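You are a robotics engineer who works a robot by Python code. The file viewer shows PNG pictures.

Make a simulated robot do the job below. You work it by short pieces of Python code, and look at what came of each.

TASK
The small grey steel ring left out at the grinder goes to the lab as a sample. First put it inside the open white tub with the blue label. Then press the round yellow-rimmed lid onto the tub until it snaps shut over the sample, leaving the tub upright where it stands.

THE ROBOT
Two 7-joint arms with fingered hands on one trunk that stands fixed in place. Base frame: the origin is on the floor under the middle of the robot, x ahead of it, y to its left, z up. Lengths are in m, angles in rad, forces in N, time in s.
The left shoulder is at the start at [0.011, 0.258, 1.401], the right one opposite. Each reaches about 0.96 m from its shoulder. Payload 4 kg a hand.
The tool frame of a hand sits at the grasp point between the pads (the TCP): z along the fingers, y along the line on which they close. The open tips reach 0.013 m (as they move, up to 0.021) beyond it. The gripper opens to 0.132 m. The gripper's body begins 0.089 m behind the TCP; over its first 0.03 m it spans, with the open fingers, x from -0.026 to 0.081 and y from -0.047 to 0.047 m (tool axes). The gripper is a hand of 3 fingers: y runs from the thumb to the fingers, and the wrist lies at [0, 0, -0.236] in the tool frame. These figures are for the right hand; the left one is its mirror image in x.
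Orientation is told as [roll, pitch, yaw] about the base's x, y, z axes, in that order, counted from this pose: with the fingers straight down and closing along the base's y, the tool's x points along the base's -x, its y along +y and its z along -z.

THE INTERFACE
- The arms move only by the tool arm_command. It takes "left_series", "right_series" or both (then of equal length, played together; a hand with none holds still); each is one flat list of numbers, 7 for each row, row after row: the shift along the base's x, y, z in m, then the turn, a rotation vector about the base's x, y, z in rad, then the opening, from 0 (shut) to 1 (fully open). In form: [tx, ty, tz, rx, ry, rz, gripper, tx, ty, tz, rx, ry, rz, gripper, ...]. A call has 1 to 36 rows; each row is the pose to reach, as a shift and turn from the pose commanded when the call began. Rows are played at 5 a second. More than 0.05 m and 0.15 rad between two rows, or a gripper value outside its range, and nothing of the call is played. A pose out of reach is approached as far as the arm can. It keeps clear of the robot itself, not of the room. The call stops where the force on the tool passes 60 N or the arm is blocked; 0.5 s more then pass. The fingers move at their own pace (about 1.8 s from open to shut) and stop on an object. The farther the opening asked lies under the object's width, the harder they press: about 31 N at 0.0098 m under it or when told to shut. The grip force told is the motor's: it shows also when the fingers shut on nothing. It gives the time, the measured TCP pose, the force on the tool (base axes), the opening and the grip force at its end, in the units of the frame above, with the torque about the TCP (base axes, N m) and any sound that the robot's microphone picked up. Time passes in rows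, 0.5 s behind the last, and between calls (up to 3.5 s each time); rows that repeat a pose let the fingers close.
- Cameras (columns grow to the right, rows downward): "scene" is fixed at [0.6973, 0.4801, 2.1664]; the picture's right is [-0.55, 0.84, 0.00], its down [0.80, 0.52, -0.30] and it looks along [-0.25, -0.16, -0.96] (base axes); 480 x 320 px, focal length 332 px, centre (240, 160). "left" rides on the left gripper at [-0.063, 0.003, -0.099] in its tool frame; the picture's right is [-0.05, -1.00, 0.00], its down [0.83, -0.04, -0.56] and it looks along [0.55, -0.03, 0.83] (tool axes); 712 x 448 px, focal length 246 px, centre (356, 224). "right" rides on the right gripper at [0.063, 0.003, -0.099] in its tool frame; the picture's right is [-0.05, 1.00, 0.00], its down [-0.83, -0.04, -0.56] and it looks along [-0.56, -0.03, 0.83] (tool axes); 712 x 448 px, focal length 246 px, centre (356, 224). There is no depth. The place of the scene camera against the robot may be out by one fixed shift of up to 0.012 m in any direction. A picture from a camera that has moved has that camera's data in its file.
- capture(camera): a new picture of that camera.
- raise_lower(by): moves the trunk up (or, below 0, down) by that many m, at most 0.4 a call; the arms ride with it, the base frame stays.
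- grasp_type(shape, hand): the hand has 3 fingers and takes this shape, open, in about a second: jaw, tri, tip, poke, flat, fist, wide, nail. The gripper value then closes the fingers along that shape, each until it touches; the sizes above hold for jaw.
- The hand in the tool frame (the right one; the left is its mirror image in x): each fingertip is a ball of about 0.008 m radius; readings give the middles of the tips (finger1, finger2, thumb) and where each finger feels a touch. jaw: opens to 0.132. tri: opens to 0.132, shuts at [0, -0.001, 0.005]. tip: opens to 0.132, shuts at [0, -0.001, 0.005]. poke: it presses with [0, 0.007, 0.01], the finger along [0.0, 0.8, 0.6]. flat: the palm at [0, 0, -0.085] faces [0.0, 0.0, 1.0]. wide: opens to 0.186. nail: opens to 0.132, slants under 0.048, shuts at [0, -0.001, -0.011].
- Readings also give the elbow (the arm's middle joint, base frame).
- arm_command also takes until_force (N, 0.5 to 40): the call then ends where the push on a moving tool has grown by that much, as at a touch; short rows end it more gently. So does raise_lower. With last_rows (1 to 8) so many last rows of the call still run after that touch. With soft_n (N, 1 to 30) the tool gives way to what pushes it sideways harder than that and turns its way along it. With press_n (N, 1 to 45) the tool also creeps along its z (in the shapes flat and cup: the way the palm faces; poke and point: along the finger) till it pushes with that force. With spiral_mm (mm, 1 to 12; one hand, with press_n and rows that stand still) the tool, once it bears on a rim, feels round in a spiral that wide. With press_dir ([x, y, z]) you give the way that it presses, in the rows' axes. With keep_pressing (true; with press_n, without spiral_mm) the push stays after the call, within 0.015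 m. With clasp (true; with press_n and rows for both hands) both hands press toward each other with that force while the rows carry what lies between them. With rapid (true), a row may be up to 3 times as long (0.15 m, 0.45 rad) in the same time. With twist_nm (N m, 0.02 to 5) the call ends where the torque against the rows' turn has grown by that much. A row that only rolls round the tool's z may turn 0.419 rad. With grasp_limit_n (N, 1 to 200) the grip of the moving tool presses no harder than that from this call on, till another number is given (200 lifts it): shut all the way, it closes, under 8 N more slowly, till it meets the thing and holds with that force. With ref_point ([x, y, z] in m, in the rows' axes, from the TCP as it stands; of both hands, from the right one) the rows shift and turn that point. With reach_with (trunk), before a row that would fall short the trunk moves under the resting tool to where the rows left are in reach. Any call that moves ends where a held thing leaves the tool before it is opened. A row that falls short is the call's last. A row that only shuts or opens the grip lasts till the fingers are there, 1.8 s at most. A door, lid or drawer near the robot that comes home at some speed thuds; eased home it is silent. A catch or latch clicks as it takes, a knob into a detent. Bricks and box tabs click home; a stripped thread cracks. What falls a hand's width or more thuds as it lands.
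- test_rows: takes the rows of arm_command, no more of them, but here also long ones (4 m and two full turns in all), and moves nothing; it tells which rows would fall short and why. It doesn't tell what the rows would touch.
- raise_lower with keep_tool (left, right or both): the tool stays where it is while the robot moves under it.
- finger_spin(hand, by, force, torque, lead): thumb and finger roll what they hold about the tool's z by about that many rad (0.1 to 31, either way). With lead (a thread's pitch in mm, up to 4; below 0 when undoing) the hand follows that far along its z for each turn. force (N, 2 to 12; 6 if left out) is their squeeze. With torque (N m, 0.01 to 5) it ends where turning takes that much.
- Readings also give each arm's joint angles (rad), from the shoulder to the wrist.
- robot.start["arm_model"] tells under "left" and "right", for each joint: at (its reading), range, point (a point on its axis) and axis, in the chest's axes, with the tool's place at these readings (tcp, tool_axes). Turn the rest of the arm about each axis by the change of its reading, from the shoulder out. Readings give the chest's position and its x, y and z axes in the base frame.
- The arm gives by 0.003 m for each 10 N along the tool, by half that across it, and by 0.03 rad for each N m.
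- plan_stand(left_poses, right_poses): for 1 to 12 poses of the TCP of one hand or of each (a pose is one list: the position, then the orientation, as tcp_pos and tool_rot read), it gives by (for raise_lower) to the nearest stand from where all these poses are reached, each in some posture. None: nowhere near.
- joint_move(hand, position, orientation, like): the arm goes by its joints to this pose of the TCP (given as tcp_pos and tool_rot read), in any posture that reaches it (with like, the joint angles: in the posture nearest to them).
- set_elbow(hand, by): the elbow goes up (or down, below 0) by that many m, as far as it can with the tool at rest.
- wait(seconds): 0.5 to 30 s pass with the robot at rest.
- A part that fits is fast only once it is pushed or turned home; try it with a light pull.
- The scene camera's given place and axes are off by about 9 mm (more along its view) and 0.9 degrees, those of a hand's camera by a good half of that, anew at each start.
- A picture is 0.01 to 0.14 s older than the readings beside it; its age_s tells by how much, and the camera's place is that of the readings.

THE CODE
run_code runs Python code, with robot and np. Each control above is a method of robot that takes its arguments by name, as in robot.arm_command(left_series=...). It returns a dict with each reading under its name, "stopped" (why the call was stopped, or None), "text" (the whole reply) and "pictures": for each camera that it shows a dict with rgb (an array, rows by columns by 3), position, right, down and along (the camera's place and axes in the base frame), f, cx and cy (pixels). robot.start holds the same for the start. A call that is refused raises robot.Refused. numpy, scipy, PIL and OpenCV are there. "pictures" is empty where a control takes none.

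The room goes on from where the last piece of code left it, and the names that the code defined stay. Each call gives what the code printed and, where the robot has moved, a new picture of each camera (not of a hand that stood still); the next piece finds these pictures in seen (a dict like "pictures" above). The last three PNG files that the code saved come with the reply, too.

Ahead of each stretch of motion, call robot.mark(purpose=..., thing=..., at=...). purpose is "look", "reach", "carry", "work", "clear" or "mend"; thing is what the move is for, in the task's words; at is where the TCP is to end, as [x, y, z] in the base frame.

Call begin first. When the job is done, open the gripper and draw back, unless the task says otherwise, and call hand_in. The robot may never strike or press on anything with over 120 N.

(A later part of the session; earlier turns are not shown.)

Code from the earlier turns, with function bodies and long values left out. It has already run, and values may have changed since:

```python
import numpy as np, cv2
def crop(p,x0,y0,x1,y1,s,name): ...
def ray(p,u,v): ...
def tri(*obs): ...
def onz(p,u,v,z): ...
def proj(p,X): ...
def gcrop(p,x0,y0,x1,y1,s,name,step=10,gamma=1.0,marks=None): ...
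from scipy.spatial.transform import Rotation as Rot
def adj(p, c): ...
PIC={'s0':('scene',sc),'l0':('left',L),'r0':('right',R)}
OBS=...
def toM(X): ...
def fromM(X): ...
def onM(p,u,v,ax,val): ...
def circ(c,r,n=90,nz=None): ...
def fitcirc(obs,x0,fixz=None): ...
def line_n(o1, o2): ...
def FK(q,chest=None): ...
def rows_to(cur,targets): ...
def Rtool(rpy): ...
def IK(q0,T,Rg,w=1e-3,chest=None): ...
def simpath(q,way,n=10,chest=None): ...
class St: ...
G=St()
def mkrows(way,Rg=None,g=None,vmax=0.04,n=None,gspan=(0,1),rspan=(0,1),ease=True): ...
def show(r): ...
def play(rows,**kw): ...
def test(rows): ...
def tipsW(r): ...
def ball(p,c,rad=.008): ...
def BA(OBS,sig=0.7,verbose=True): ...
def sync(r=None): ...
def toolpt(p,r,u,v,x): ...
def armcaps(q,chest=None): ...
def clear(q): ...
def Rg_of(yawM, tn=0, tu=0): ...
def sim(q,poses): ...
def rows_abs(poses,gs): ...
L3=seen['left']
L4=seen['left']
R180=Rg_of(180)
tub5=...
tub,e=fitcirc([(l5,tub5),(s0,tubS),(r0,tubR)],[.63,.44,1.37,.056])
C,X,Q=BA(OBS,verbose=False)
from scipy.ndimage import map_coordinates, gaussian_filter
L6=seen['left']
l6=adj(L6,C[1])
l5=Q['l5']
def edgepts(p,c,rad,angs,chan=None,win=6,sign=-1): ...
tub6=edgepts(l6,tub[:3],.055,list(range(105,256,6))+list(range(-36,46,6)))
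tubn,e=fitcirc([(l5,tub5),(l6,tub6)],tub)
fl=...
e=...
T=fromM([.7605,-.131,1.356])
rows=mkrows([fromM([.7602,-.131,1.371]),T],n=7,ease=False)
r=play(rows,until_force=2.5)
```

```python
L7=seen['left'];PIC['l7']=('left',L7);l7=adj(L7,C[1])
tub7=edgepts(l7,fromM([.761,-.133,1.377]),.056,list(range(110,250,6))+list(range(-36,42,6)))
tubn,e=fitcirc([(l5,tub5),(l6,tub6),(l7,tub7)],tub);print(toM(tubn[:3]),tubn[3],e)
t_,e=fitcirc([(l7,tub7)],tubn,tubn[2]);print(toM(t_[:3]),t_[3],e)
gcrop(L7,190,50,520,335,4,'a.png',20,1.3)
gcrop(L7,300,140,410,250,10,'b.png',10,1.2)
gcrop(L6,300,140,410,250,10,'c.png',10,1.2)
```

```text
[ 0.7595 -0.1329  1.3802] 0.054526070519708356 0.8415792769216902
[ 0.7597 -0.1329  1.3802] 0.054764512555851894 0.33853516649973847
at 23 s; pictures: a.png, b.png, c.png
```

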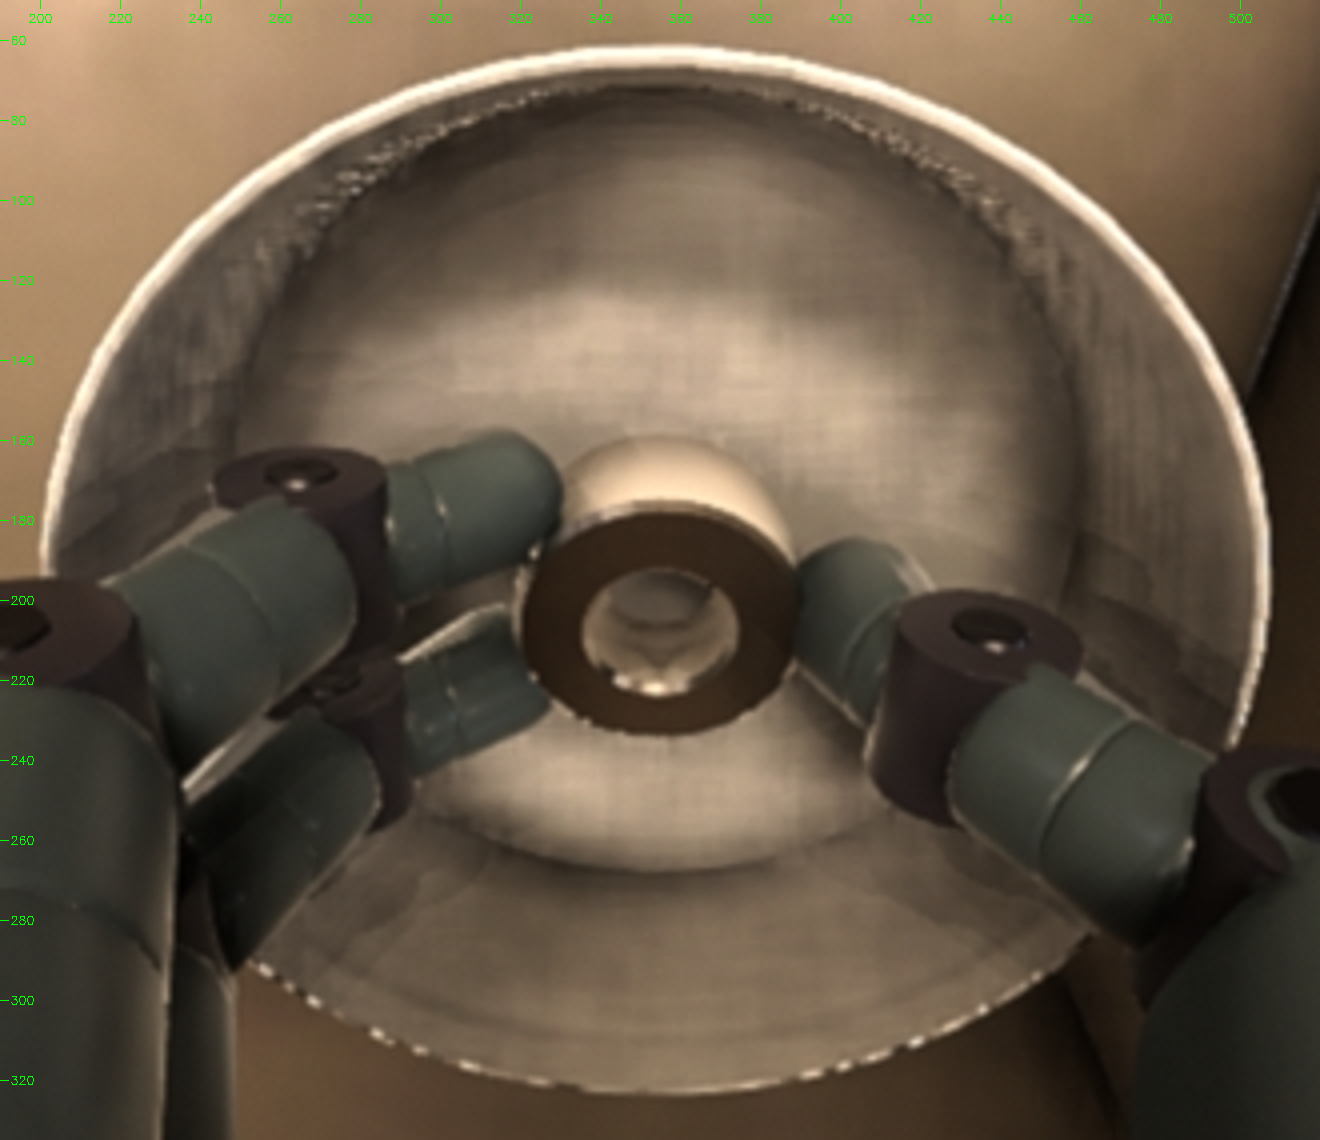

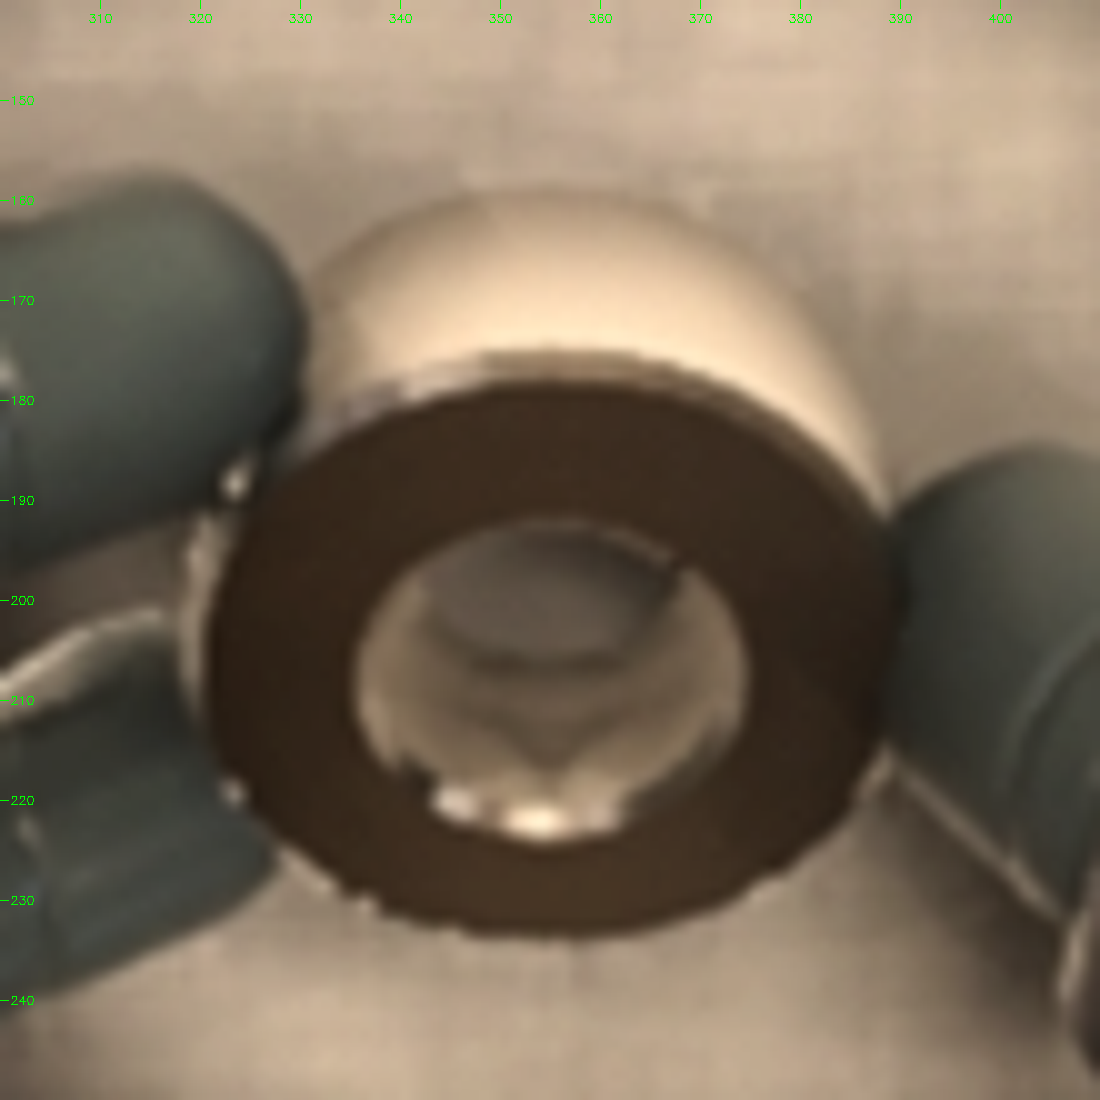

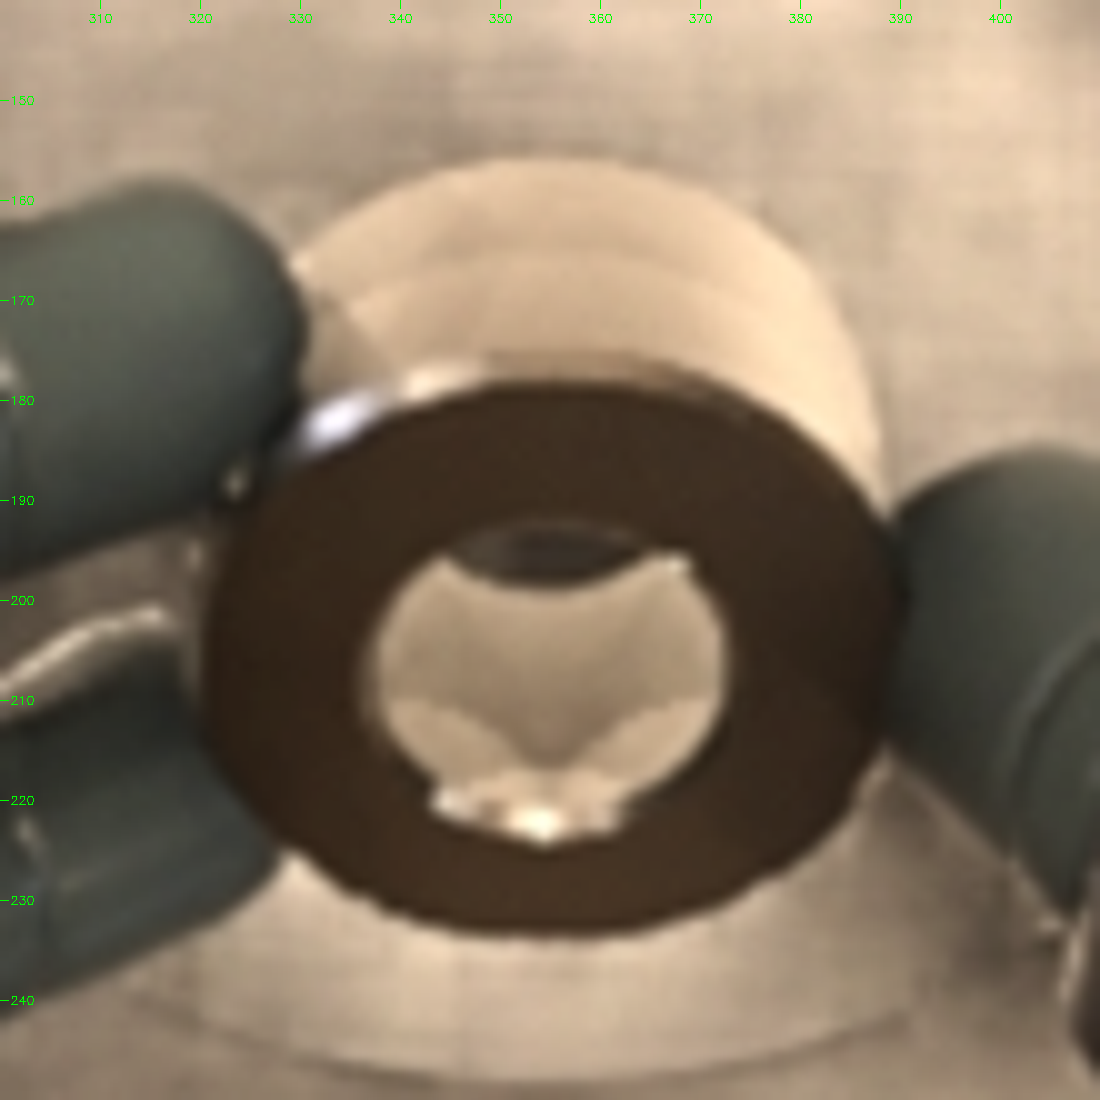

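```python
sync()
robot.mark(purpose='clear',thing='small grey steel ring',at=fromM([.757,-.128,1.43]).tolist())
rows=[[0,0,0,0,0,0,.265],[0,0,.002,0,0,0,.265]]
for dn,du,dz,g in [(0,0,.008,.265),(0,0,.02,.265),(-.001,0,.038,.28),(-.004,.002,.056,.35),(-.007,.004,.068,.42),(-.008,.005,.073,.45)]:
    rows.append(list(fromM([dn,du,dz]))+[0,0,0,g])
r=play(rows);r8=r
```

```text
t 26.8 stopped None
tcpM [ 0.7502 -0.1271  1.4299] rot [0.002, -0.005, -2.357] F [-0.7, -0.1, 0.2] T [0.0, 0.02, -0.02] w 0.0587 gf 0.0
elbowM [0.4851 0.1254 1.5681] q [-0.885, 2.555, 0.71, 0.614, -0.909, 1.792, 2.213] chest [-0.0238, 0.0025, 1.4016]
tips [[-0.012, 0.0375, 0.0053], [0.0122, 0.0378, 0.0056], [-0.0005, -0.0392, 0.0041]]
  + left joints allow a turn about the tool's z of [5.236, -0.698]
at 27 s; pictures: scene, left
```

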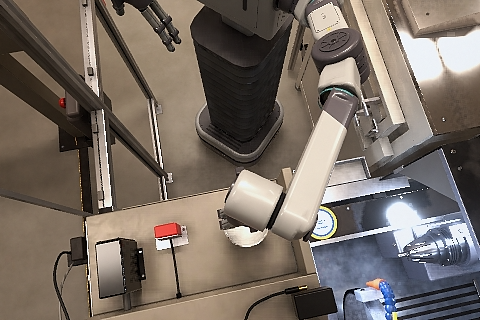

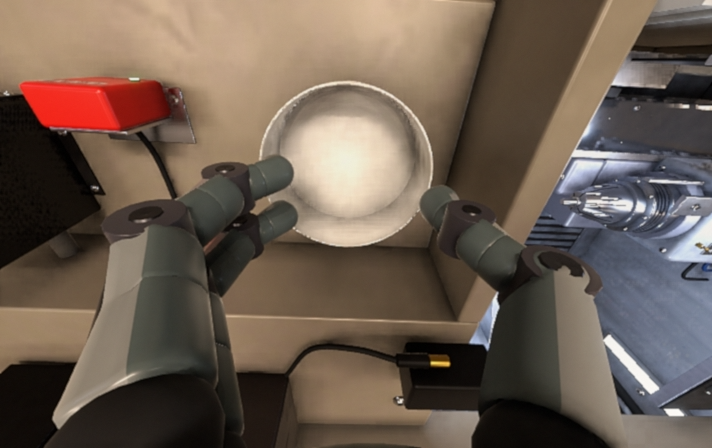

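```python
print([k for k in r8 if 'sound' in k or 'hear' in k], r8['text'][-400:])
L8=seen['left'];PIC['l8']=('left',L8);l8=adj(L8,C[1]);S8=seen['scene']
tub8=edgepts(l8,fromM([.76,-.133,1.379]),.055,list(range(100,256,6))+list(range(-40,52,6)),win=4)
for z in (1.377,1.38):
    for nm,o in (('l5',(l5,tub5)),('l6',(l6,tub6)),('l7',(l7,tub7)),('l8',(l8,tub8))):
        t_,e=fitcirc([o],[.63,.44,z,.056],z);print(z,nm,toM(t_[:3]),round(t_[3],4),round(e,2))
gcrop(L8,240,60,460,270,6,'a.png',20,1.3,tub8)
l3=Q['l3'];l4=Q['l4']
gcrop(L4,0,240,180,400,7,'b.png',10,0.7)
gcrop(L3,0,150,480,400,3,'c.png',20,0.6)
```

```text
[] 0044], [-0.0118, 0.0742, 0.0048], [0.0008, -0.0756, 0.0039]]
right_joint angles: [2.285, 0.154, -1.353, 1.33, 2.234, -1.99, -0.168]
right_elbow: [0.2678, -0.2816, 1.6284]
left joints allow a turn about the tool's z of: [5.236, -0.698]
trunk travel left (down, up): [-0.425, 0.036]
chest position: [-0.0238, 0.0025, 1.4016]
chest axes: [[1.0, 0.0, -0.0074], [0.0, 1.0, -0.0016], [0.0074, 0.0016, 1.0]]
1.377 l5 [ 0.7611 -0.1324  1.377 ] 0.0561 0.36
1.377 l6 [ 0.7612 -0.1331  1.377 ] 0.056 0.35
1.377 l7 [ 0.7621 -0.1328  1.377 ] 0.0571 0.34
1.377 l8 [ 0.7615 -0.1323  1.377 ] 0.0566 0.27
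1.38 l5 [ 0.7596 -0.1324  1.38  ] 0.0551 0.36
1.38 l6 [ 0.7594 -0.1332  1.38  ] 0.0543 0.35
1.38 l7 [ 0.7599 -0.1329  1.38  ] 0.0549 0.34
1.38 l8 [ 0.7602 -0.1322  1.38  ] 0.0555 0.27
at 27 s; pictures: a.png, b.png, c.png
```

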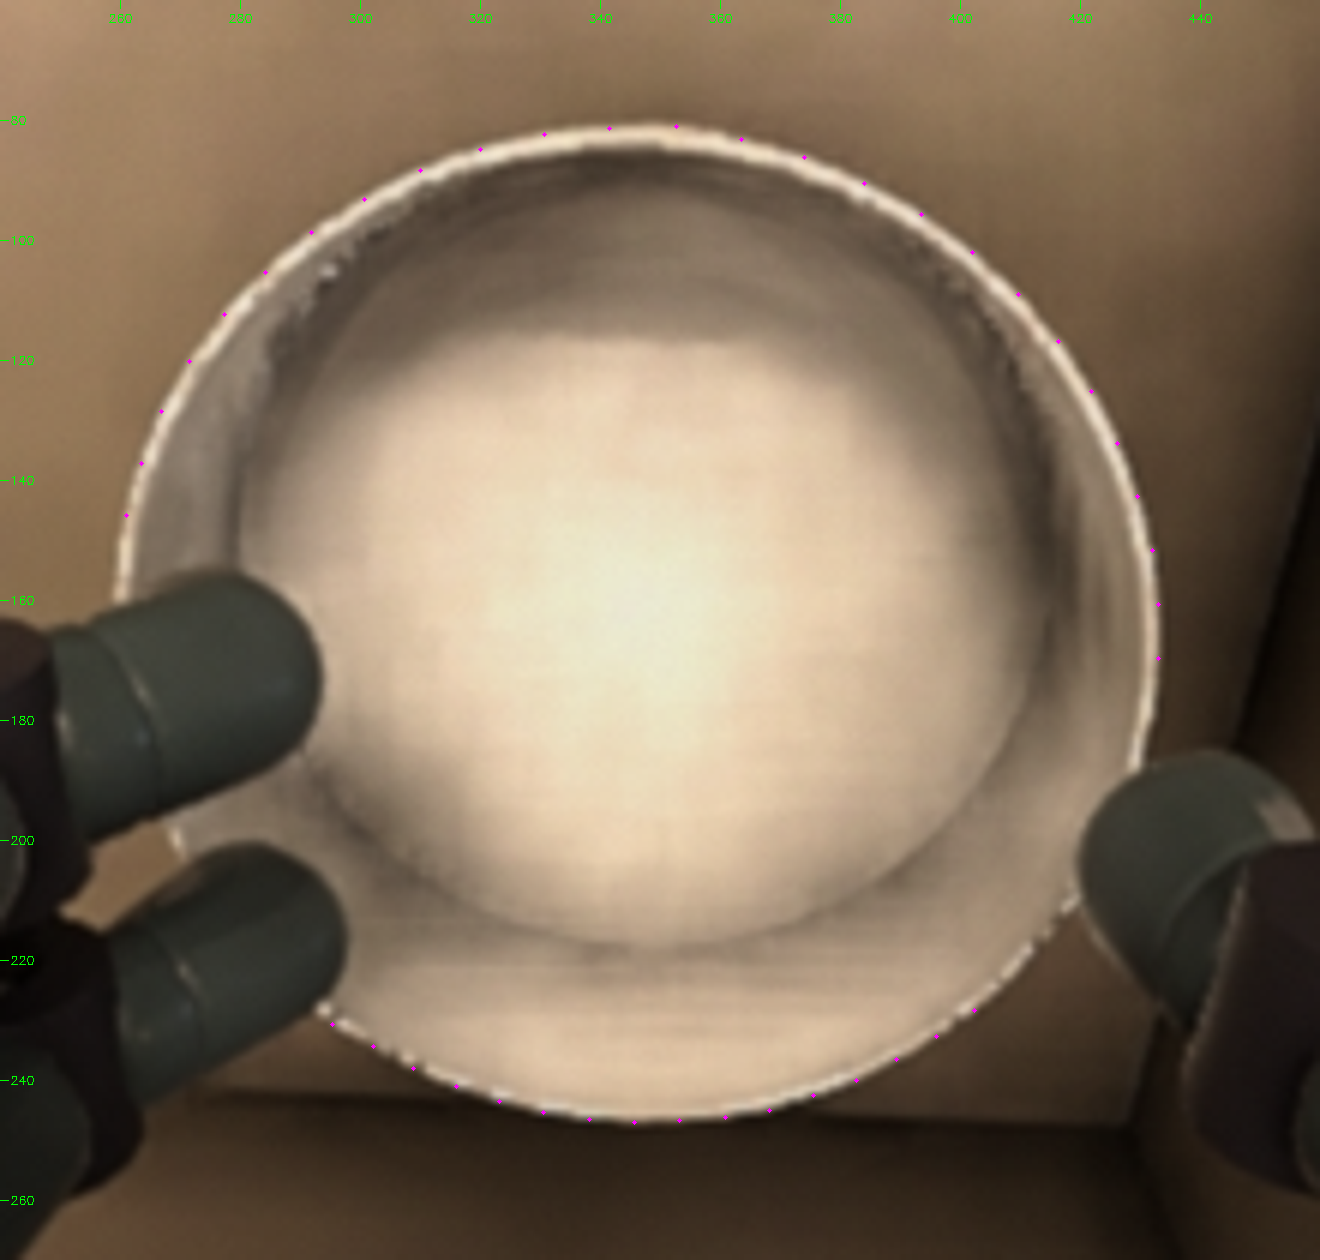

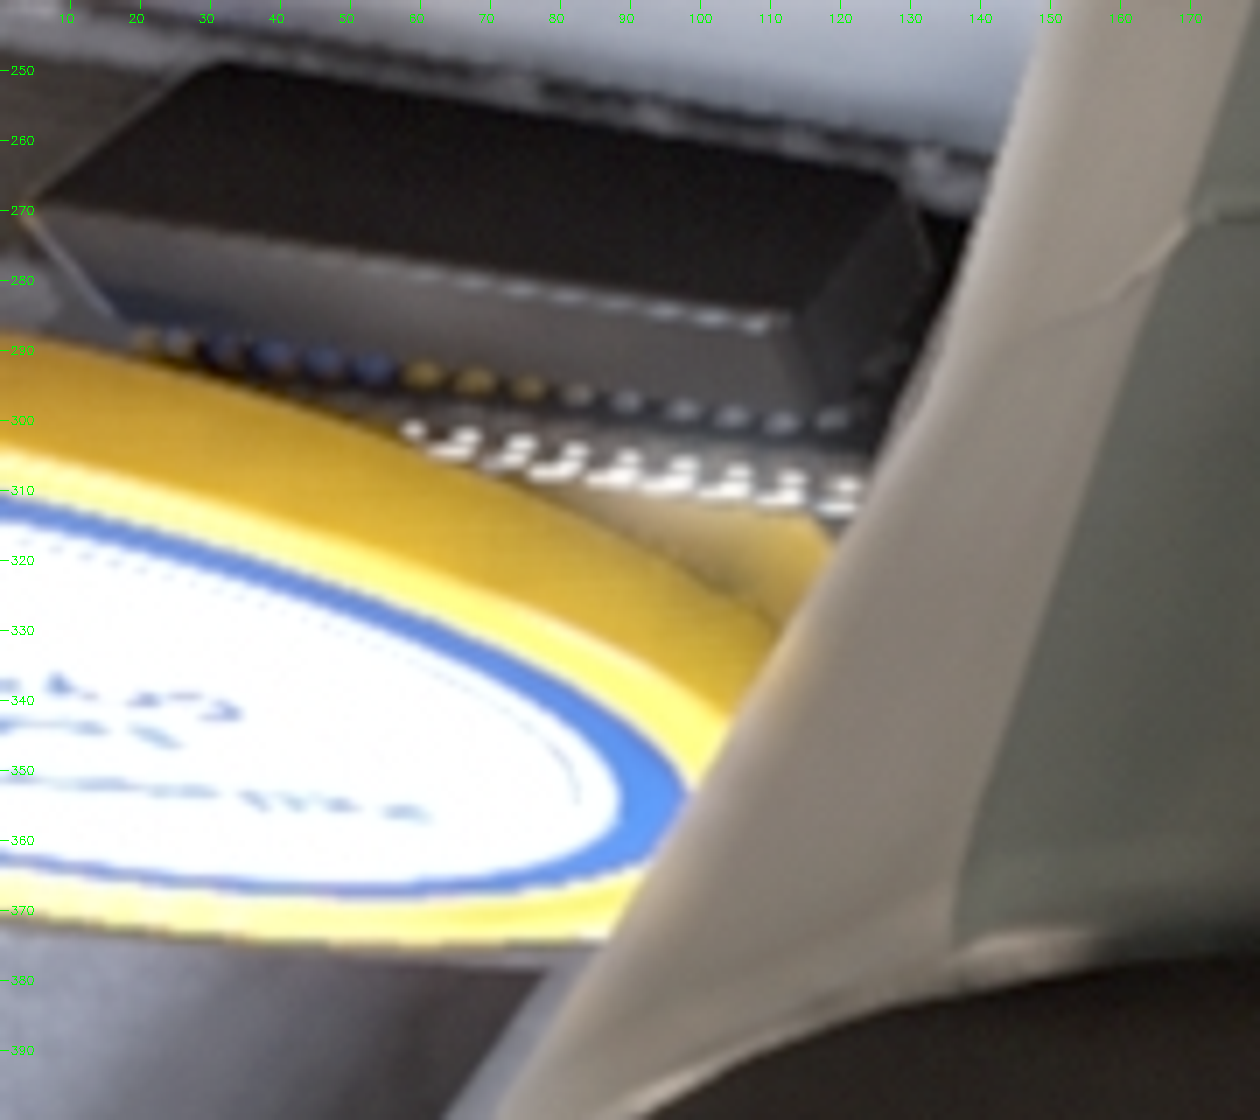

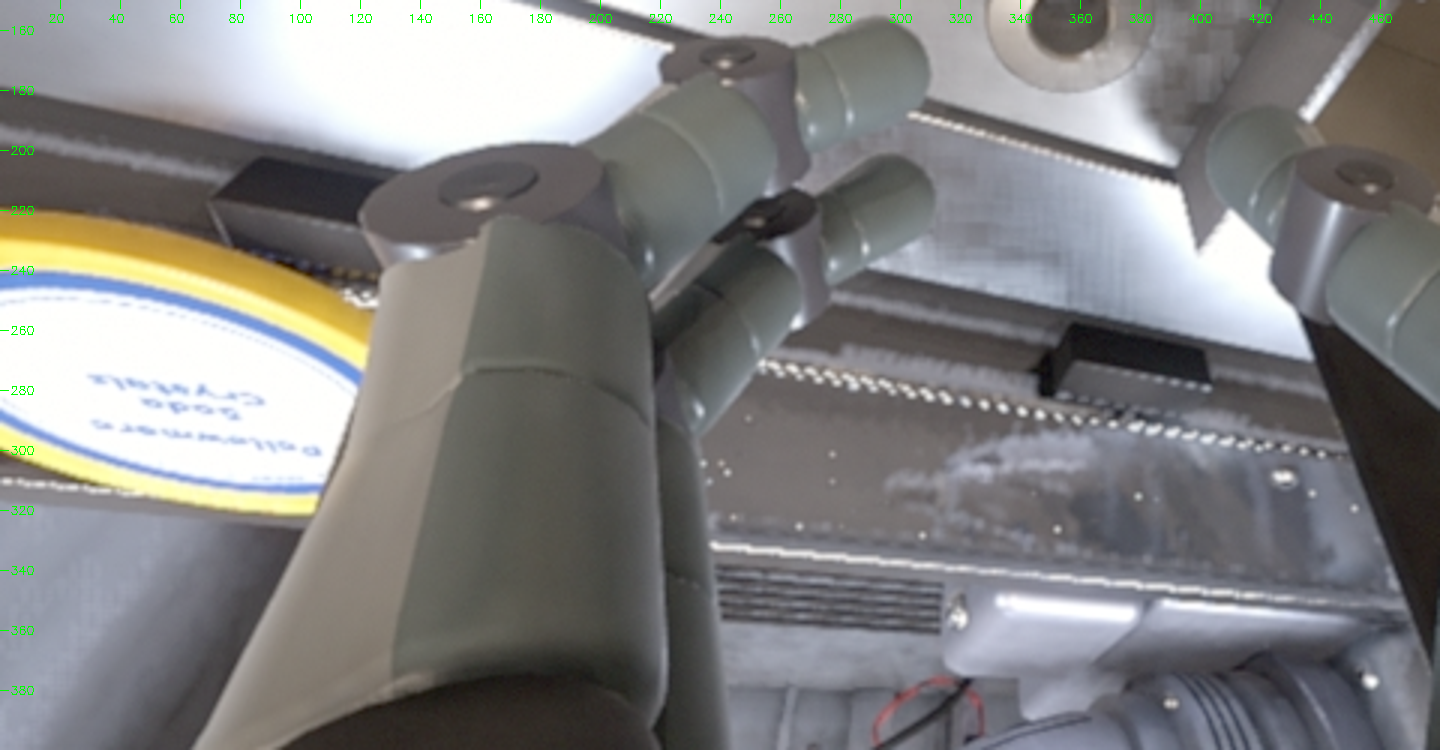

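```python
b3=[(x/7,180+y/7) for x,y in [(0,428),(100,422),(300,445),(500,500),(700,582),(840,655),(0,772),(200,862),(400,915),(600,940),(740,942)]]
b4=[(x/7,240+y/7) for x,y in [(0,496),(200,545),(400,617),(560,690),(660,758),(630,858),(540,887),(400,899),(200,890),(0,868)]]
bl,e=fitcirc([(l3,b3),(l4,b4)],[.445,.645,.985,.047]);print('blue ring',toM(bl[:3]),bl[3],e)
t3=[(x/7,180+y/7) for x,y in [(0,352),(100,352),(300,380),(500,440),(700,522),(860,600),(0,835),(200,915),(400,965),(600,992),(735,995)]]
tt,e=fitcirc([(l3,t3)],[.445,.645,.985,.058],bl[2]);print('top',toM(tt[:3]),tt[3],e)
bt4=[(x/7,240+y/7) for x,y in [(0,330),(200,370),(400,435),(600,515),(730,585),(775,625)]]
bt3=[(x/7,180+y/7) for x,y in [(0,280),(200,287),(400,328),(600,390),(800,475)]]
for h in (.010,.012,.014,.016):
    print(h,[round(np.linalg.norm(onz(p,*uv,bl[2]-h)[:2]-bl[:2]),4) for p,pts in((l4,bt4),(l3,bt3)) for uv in pts])
sync()
T=fromM([.765,.143,1.085])
rows=mkrows([fromM([.725,-.01,1.44]),fromM([.715,.125,1.385]),fromM([.745,.143,1.22]),T],R180,g=1.0,gspan=(.35,.85),vmax=.043);print(len(rows));test(rows)
q=np.array(r8['left_joint angles'])
for i,w in enumerate(rows):
    q,e=IK(q,G.p+w[:3],Rot.from_rotvec(w[3:6]).as_matrix()@G.R)
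    print(toM(G.p+w[:3]),round(w[6],2),q.round(2),round(e,4),clear(q))
```

```text
blue ring [0.7742 0.1384 0.9847] 0.04785825057913599 0.574146037672683
top [0.7772 0.1387 0.9847] 0.06034239244335782 0.7108257539589381
0.01 [np.float64(0.0523), np.float64(0.0536), np.float64(0.0532), np.float64(0.0538), np.float64(0.0546), np.float64(0.0542), np.float64(0.0557), np.float64(0.056), np.float64(0.0553), np.float64(0.055), np.float64(0.0553)]
0.012 [np.float64(0.0476), np.float64(0.0486), np.float64(0.0481), np.float64(0.0492), np.float64(0.0509), np.float64(0.0512), np.float64(0.0542), np.float64(0.0536), np.float64(0.0524), np.float64(0.0517), np.float64(0.052)]
0.014 [np.float64(0.043), np.float64(0.0435), np.float64(0.0429), np.float64(0.0447), np.float64(0.0475), np.float64(0.0487), np.float64(0.0529), np.float64(0.0514), np.float64(0.0495), np.float64(0.0485), np.float64(0.0488)]
0.016 [np.float64(0.0386), np.float64(0.0385), np.float64(0.0379), np.float64(0.0405), np.float64(0.0446), np.float64(0.0467), np.float64(0.0518), np.float64(0.0493), np.float64(0.0467), np.float64(0.0452), np.float64(0.0456)]
19
every row is in reach
left fingertips at the last pose, as now bent (base frame): [[0.458, 0.61, 1.08], [0.475, 0.627, 1.08], [0.413, 0.672, 1.081]]
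[ 0.7491 -0.1231  1.4309] 0.45 [-0.9   2.56  0.71  0.59 -0.91  1.8   2.2 ] 0.0 {}
[ 0.7459 -0.111   1.4335] 0.45 [-0.86  2.52  0.7   0.66 -0.92  1.79  2.22] 0.0 {}
[ 0.7408 -0.0906  1.4366] 0.45 [-0.8   2.46  0.7   0.75 -0.95  1.79  2.23] 0.0 {}
[ 0.7343 -0.0615  1.4391] 0.45 [-0.72  2.38  0.68  0.86 -0.99  1.79  2.25] 0.0 {}
[ 0.7272 -0.0238  1.44  ] 0.45 [-0.62  2.29  0.66  0.98 -1.04  1.8   2.26] 0.0 {}
[0.7211 0.0161 1.4376] 0.45 [-0.53  2.18  0.63  1.07 -1.11  1.82  2.26] 0.0 {}
[0.7154 0.055  1.428 ] 0.45 [-0.43  2.08  0.6   1.17 -1.18  1.84  2.26] 0.0 {}
[0.7116 0.0923 1.4126] 0.5 [-0.33  1.96  0.57  1.24 -1.27  1.87  2.25] 0.0 {}
[0.7139 0.1236 1.3879] 0.58 [-0.26  1.85  0.55  1.29 -1.37  1.9   2.22] 0.0 {}
[0.7245 0.1332 1.3502] 0.65 [-0.27  1.79  0.52  1.31 -1.42  1.85  2.2 ] 0.0 {}
[0.7317 0.1377 1.3106] 0.73 [-0.29  1.74  0.5   1.34 -1.46  1.8   2.2 ] 0.0 {}
[0.7378 0.1405 1.2706] 0.81 [-0.32  1.69  0.47  1.35 -1.49  1.73  2.19] 0.0 {}
[0.7435 0.1425 1.2305] 0.88 [-0.37  1.67  0.44  1.35 -1.49  1.65  2.18] 0.0 {}
[0.7494 0.1441 1.1905] 0.96 [-0.44  1.67  0.41  1.34 -1.48  1.56  2.17] 0.0 {}
[0.7552 0.1446 1.1525] 1.0 [-0.53  1.69  0.38  1.32 -1.43  1.44  2.15] 0.0 {}
[0.7597 0.1443 1.123 ] 1.0 [-0.63  1.73  0.37  1.29 -1.37  1.35  2.13] 0.0 {}
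[0.7627 0.1437 1.1019] 1.0 [-0.7   1.76  0.36  1.27 -1.32  1.28  2.12] 0.0 {}
[0.7644 0.1432 1.0892] 1.0 [-0.75  1.77  0.36  1.26 -1.29  1.24  2.11] 0.0 {}
[0.765 0.143 1.085] 1.0 [-0.77  1.78  0.36  1.25 -1.28  1.23  2.11] 0.0 {}
at 27 s; pictures: scene
```

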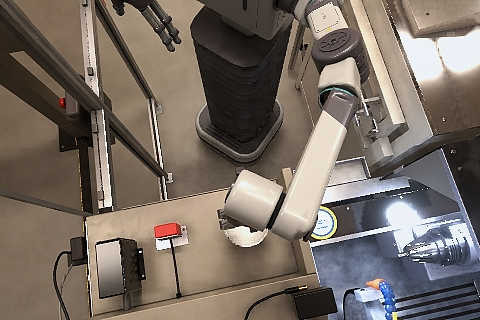

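```python
robot.mark(purpose='reach',thing='round yellow-rimmed lid',at=fromM([.774,.14,.988]).tolist())
r=play(rows);r9=r;print(clear(r['left_joint angles']))
```

```text
t 30.9 stopped None
tcpM [0.7676 0.1428 1.0853] rot [-0.003, -0.001, -2.357] F [-0.1, 0.1, -0.5] T [0.0, -0.01, 0.03] w 0.1319 gf 0.2
elbowM [0.478  0.3538 1.4403] q [-0.716, 1.778, 0.323, 1.269, -1.292, 1.234, 2.112] chest [-0.0259, 0.0036, 1.3982]
tips [[-0.0122, 0.0742, 0.0045], [0.0118, 0.0736, 0.0057], [0.0001, -0.0748, 0.0036]]
  + left joints allow a turn about the tool's z of [5.061, -0.873]
{}
at 31 s; pictures: scene, left
```

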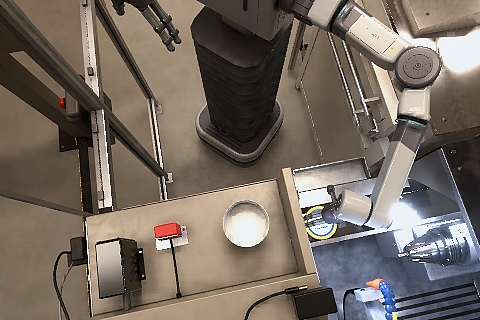

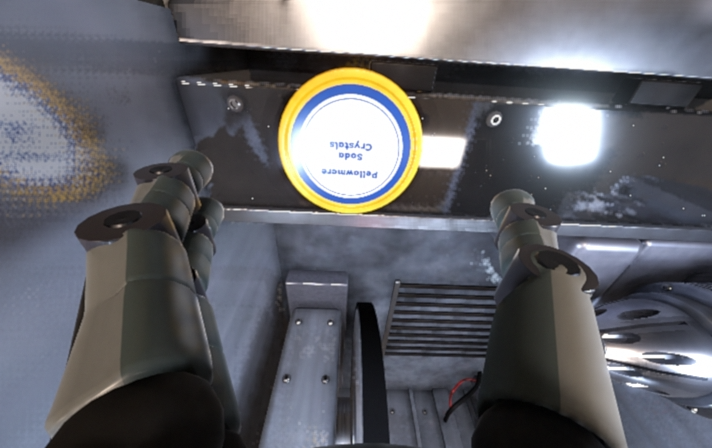

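```python
L9=seen['left'];PIC['l9']=('left',L9);l9=adj(L9,C[1]);S9=seen['scene']
blue=lambda im: im[...,2]-im[...,0]
yel=lambda im: im[...,0]+im[...,1]-2*im[...,2]
c0=fromM([.774,.1415,.985])
b9=edgepts(l9,c0,.047,range(0,360,10),blue,win=5)
o9=edgepts(l9,c0,.0585,range(0,360,10),yel,win=5)
for z in (.981,.984,.987):
    for nm,o in (('b9',[(l9,b9)]),('o9',[(l9,o9)]),('b3',[(l3,b3)]),('b4',[(l4,b4)])):
        t_,e=fitcirc(o,[.445,.645,z,.05],z);print(z,nm,toM(t_[:3]),round(t_[3],4),round(e,2))
bl,e=fitcirc([(l9,b9),(l3,b3),(l4,b4)],[.445,.645,.985,.047]);print('blue ring',toM(bl[:3]),bl[3],e)
gcrop(L9,210,40,520,240,5,'a.png',20,0.7,np.vstack([b9,o9]))
gcrop(L4,230,290,480,448,5,'b.png',20,0.7)
gcrop(L3,230,240,480,380,5,'c.png',20,0.7)
```

```text
0.981 b9 [0.7761 0.1387 0.981 ] 0.0492 0.11
0.981 o9 [0.7764 0.1387 0.981 ] 0.0593 0.32
0.981 b3 [0.7818 0.1351 0.981 ] 0.0497 0.47
0.981 b4 [0.7851 0.1305 0.981 ] 0.0504 0.32
0.984 b9 [0.7751 0.1387 0.984 ] 0.0484 0.11
0.984 o9 [0.7754 0.1387 0.984 ] 0.0584 0.32
0.984 b3 [0.776  0.1386 0.984 ] 0.0485 0.47
0.984 b4 [0.7759 0.1364 0.984 ] 0.0485 0.32
0.987 b9 [0.7742 0.1387 0.987 ] 0.0477 0.11
0.987 o9 [0.7744 0.1387 0.987 ] 0.0575 0.32
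0.987 b3 [0.7703 0.1421 0.987 ] 0.0473 0.47
0.987 b4 [0.7668 0.1422 0.987 ] 0.0466 0.32
blue ring [0.7749 0.1386 0.9846] 0.04822086653551989 0.4435220280138115
at 31 s; pictures: a.png, b.png, c.png
```

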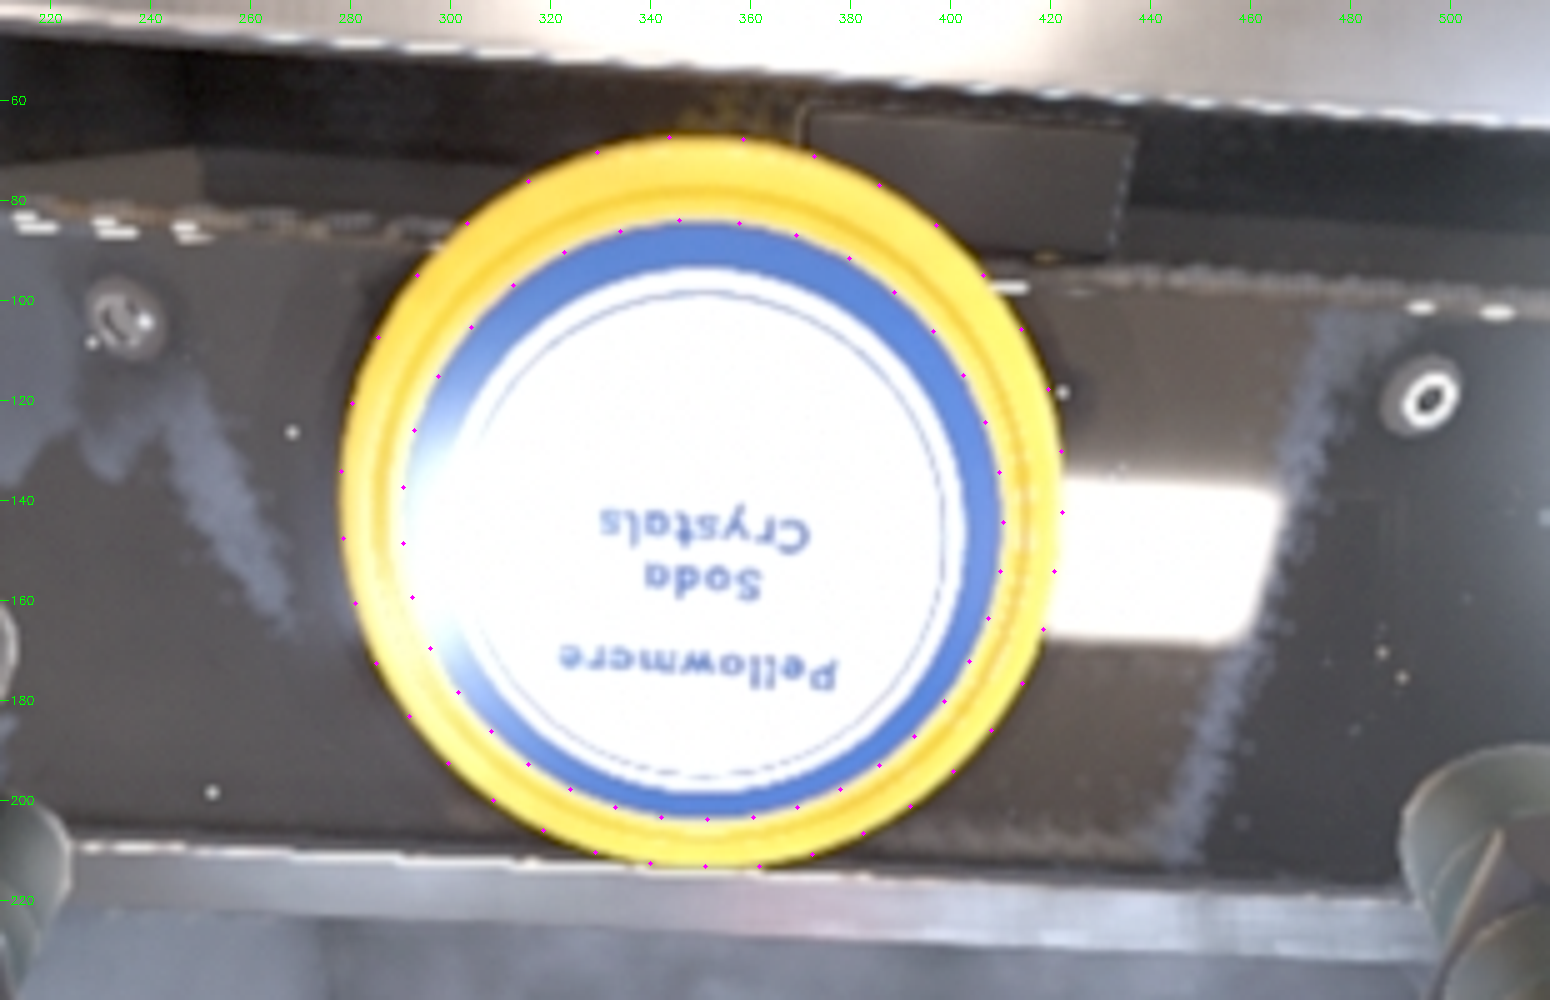

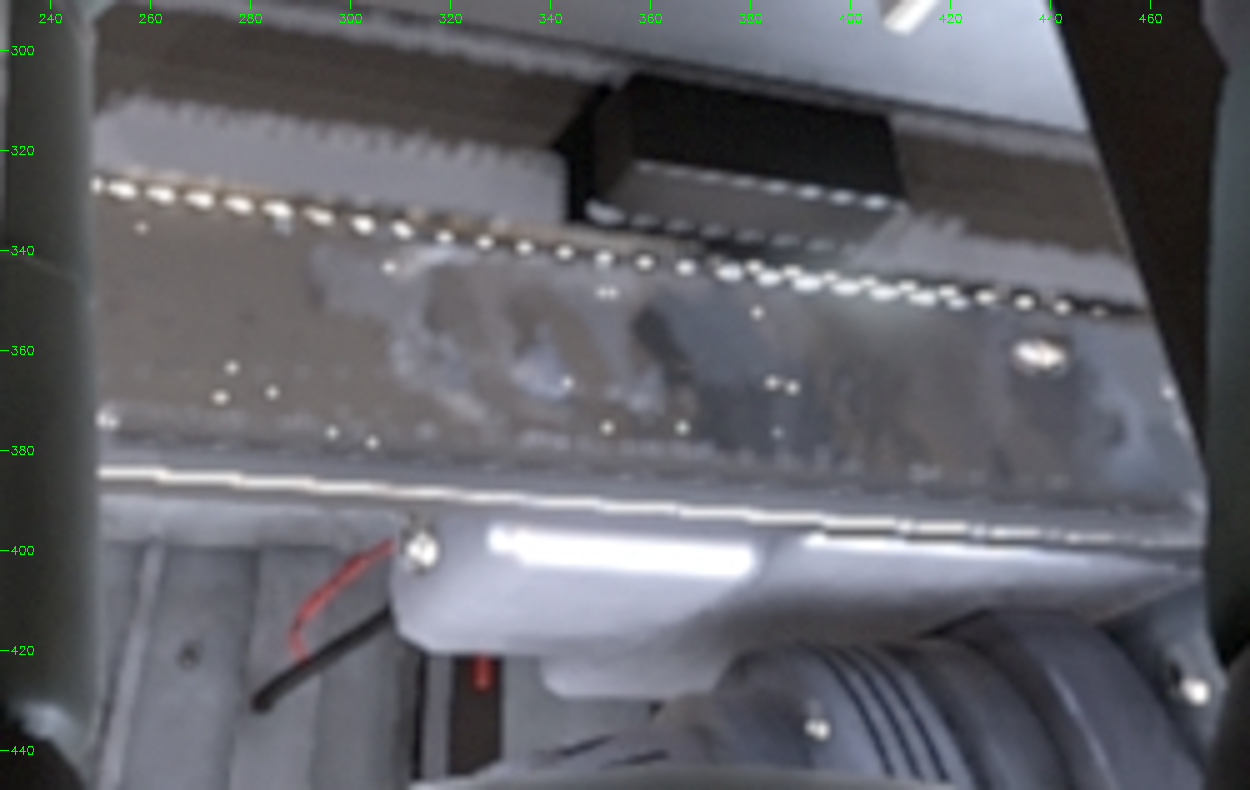

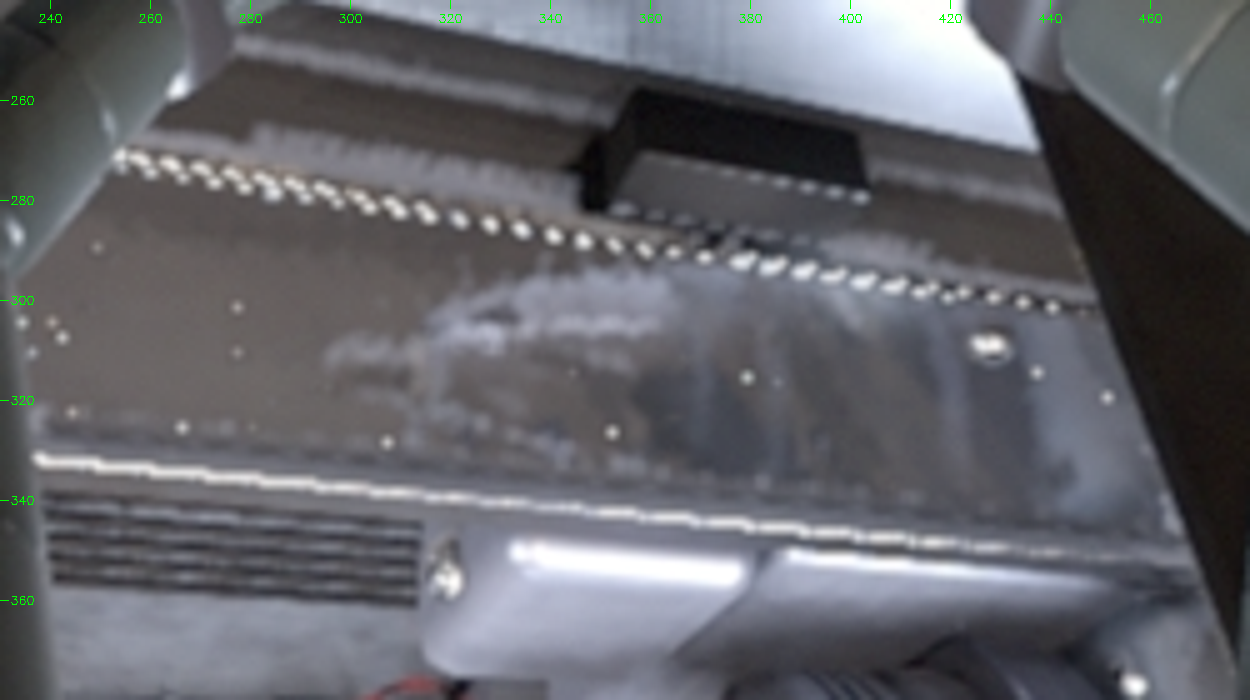

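```python
sync()
T=fromM([.775,.1387,1.01])
rows=mkrows([T],R180,n=5);test(rows)
robot.mark(purpose='reach',thing='round yellow-rimmed lid',at=fromM([.775,.1387,.989]).tolist())
r=play(rows);r10=r;print(clear(r['left_joint angles']))
L10=r['pictures']['left'];l10=adj(L10,C[1])
b10=edgepts(l10,bl[:3],.0482,list(range(110,250,10))+list(range(-40,50,10)),blue,win=6)
t_,e=fitcirc([(l10,b10)],bl,bl[2]);print('lid now',toM(t_[:3]),t_[3],e)
t_,e=fitcirc([(l10,b10),(l9,b9)],bl);print('lid two views',toM(t_[:3]),t_[3],e)
```

```text
every row is in reach
left fingertips at the last pose, as now bent (base frame): [[0.493, 0.586, 1.005], [0.51, 0.603, 1.005], [0.396, 0.7, 1.006]]
t 32.5 stopped None
tcpM [0.7739 0.14   1.0096] rot [-0.001, -0.001, -2.357] F [0.1, 0.0, 0.0] T [-0.05, -0.03, -0.01] w 0.1319 gf 0.0
elbowM [0.4978 0.3111 1.4413] q [-0.991, 1.915, 0.274, 1.183, -1.042, 0.984, 2.025] chest [-0.0263, 0.0034, 1.4004]
tips [[-0.0122, 0.0742, 0.0045], [0.0118, 0.0736, 0.0057], [0.0001, -0.0748, 0.0036]]
  + left joints allow a turn about the tool's z of [5.061, -1.047]
{}
Traceback (most recent call last):
  File "code35", line 7, in <module>
    L10=r['pictures']['left'];l10=adj(L10,C[1])
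        ~~~~~~~~~~~~~^^^^^^^^
KeyError: 'left'
at 33 s; pictures: scene, left
```

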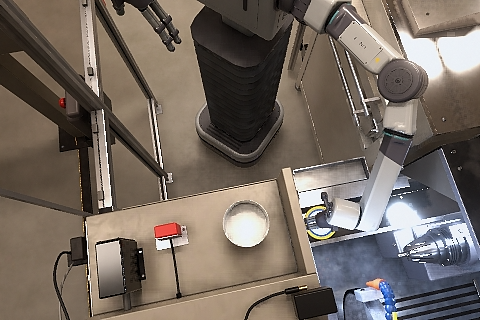

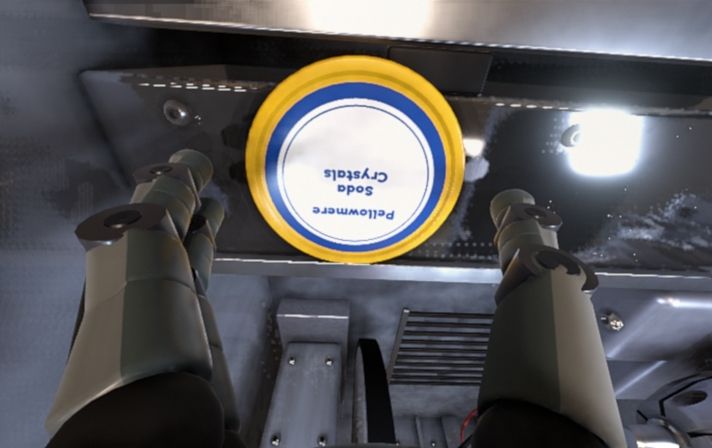

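```python
L10=seen['left'];l10=adj(L10,C[1]);PIC['l10']=('left',L10)
b10=edgepts(l10,bl[:3],.0482,range(0,360,10),blue,win=8)
o10=edgepts(l10,bl[:3],.0583,range(0,360,10),yel,win=8)
t_,e=fitcirc([(l10,b10)],bl,bl[2]);print('lid now',toM(t_[:3]),t_[3],e)
t_,e=fitcirc([(l10,o10)],bl,bl[2]);print('outer',toM(t_[:3]),t_[3],e)
t_,e=fitcirc([(l10,b10),(l9,b9)],bl);print('lid two views',toM(t_[:3]),t_[3],e)
print('bolt',[toM(tri((l9,*a),(l10,*b))[0]) for a,b in [((235,103.5),(177,112)),((494,119),(574,136))]])
gcrop(L10,140,40,580,290,3,'a.png',20,0.7,np.vstack([b10,o10]))
```

```text
lid now [0.7736 0.1397 0.9846] 0.04819920738400148 0.0935223787572361
outer [0.774  0.1397 0.9846] 0.05805452744816614 0.5972417313442523
lid two views [0.775  0.1395 0.9821] 0.04914187886209544 0.8815041465642768
bolt [array([0.7456, 0.0468, 0.9703]), array([0.7439, 0.248 , 0.9805])]
at 33 s; pictures: a.png
```

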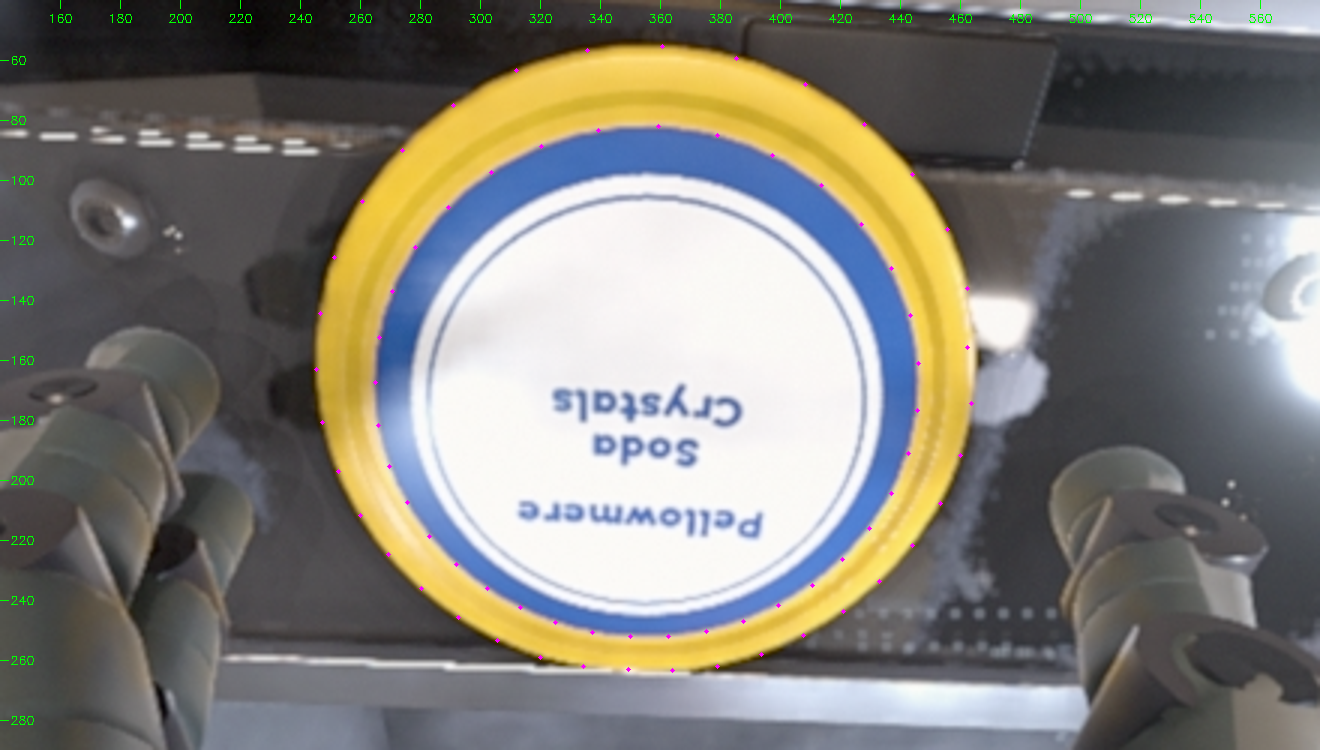

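```python
sync()
T=fromM([.7742,.1395,.984])
rows=mkrows([T],n=7,ease=False)
robot.mark(purpose='reach',thing='round yellow-rimmed lid',at=fromM([.7742,.1395,.989]).tolist())
r=play(rows,until_force=3);r11=r
print(toM(tipsW(r)))
```

```text
t 34.5 stopped stopped in row 7 (left hand): the force on the tool changed by as much as was asked; the commanded pose now lies on the row's line, as far along as the tool got
tcpM [0.7734 0.1396 0.9912] rot [-0.001, -0.001, -2.357] F [-0.7, 0.3, 2.1] T [-0.03, -0.02, -0.03] w 0.1313 gf 0.1
elbowM [0.5063 0.2964 1.4466] q [-1.07, 1.97, 0.229, 1.155, -0.923, 0.902, 1.976] chest [-0.0264, 0.0039, 1.4057]
tips [[-0.0122, 0.0742, 0.0045], [0.0118, 0.0736, 0.0057], [0.0001, -0.0748, 0.0036]]
  + left_touch [[-0.012, 0.0743, 0.0122], [0.0116, 0.0737, 0.0119], [0.0003, -0.0748, 0.0115]]
  + left joints allow a turn about the tool's z of [4.887, -1.745]
  + stopped in row 7 (left hand) the force on the tool changed by as much as was asked; the commanded pose now lies on the row's line, as far along as the tool got
[[0.7612 0.0654 0.9866]
 [0.7852 0.066  0.9854]
 [0.7736 0.2144 0.9877]]
at 35 s; pictures: scene, left
```

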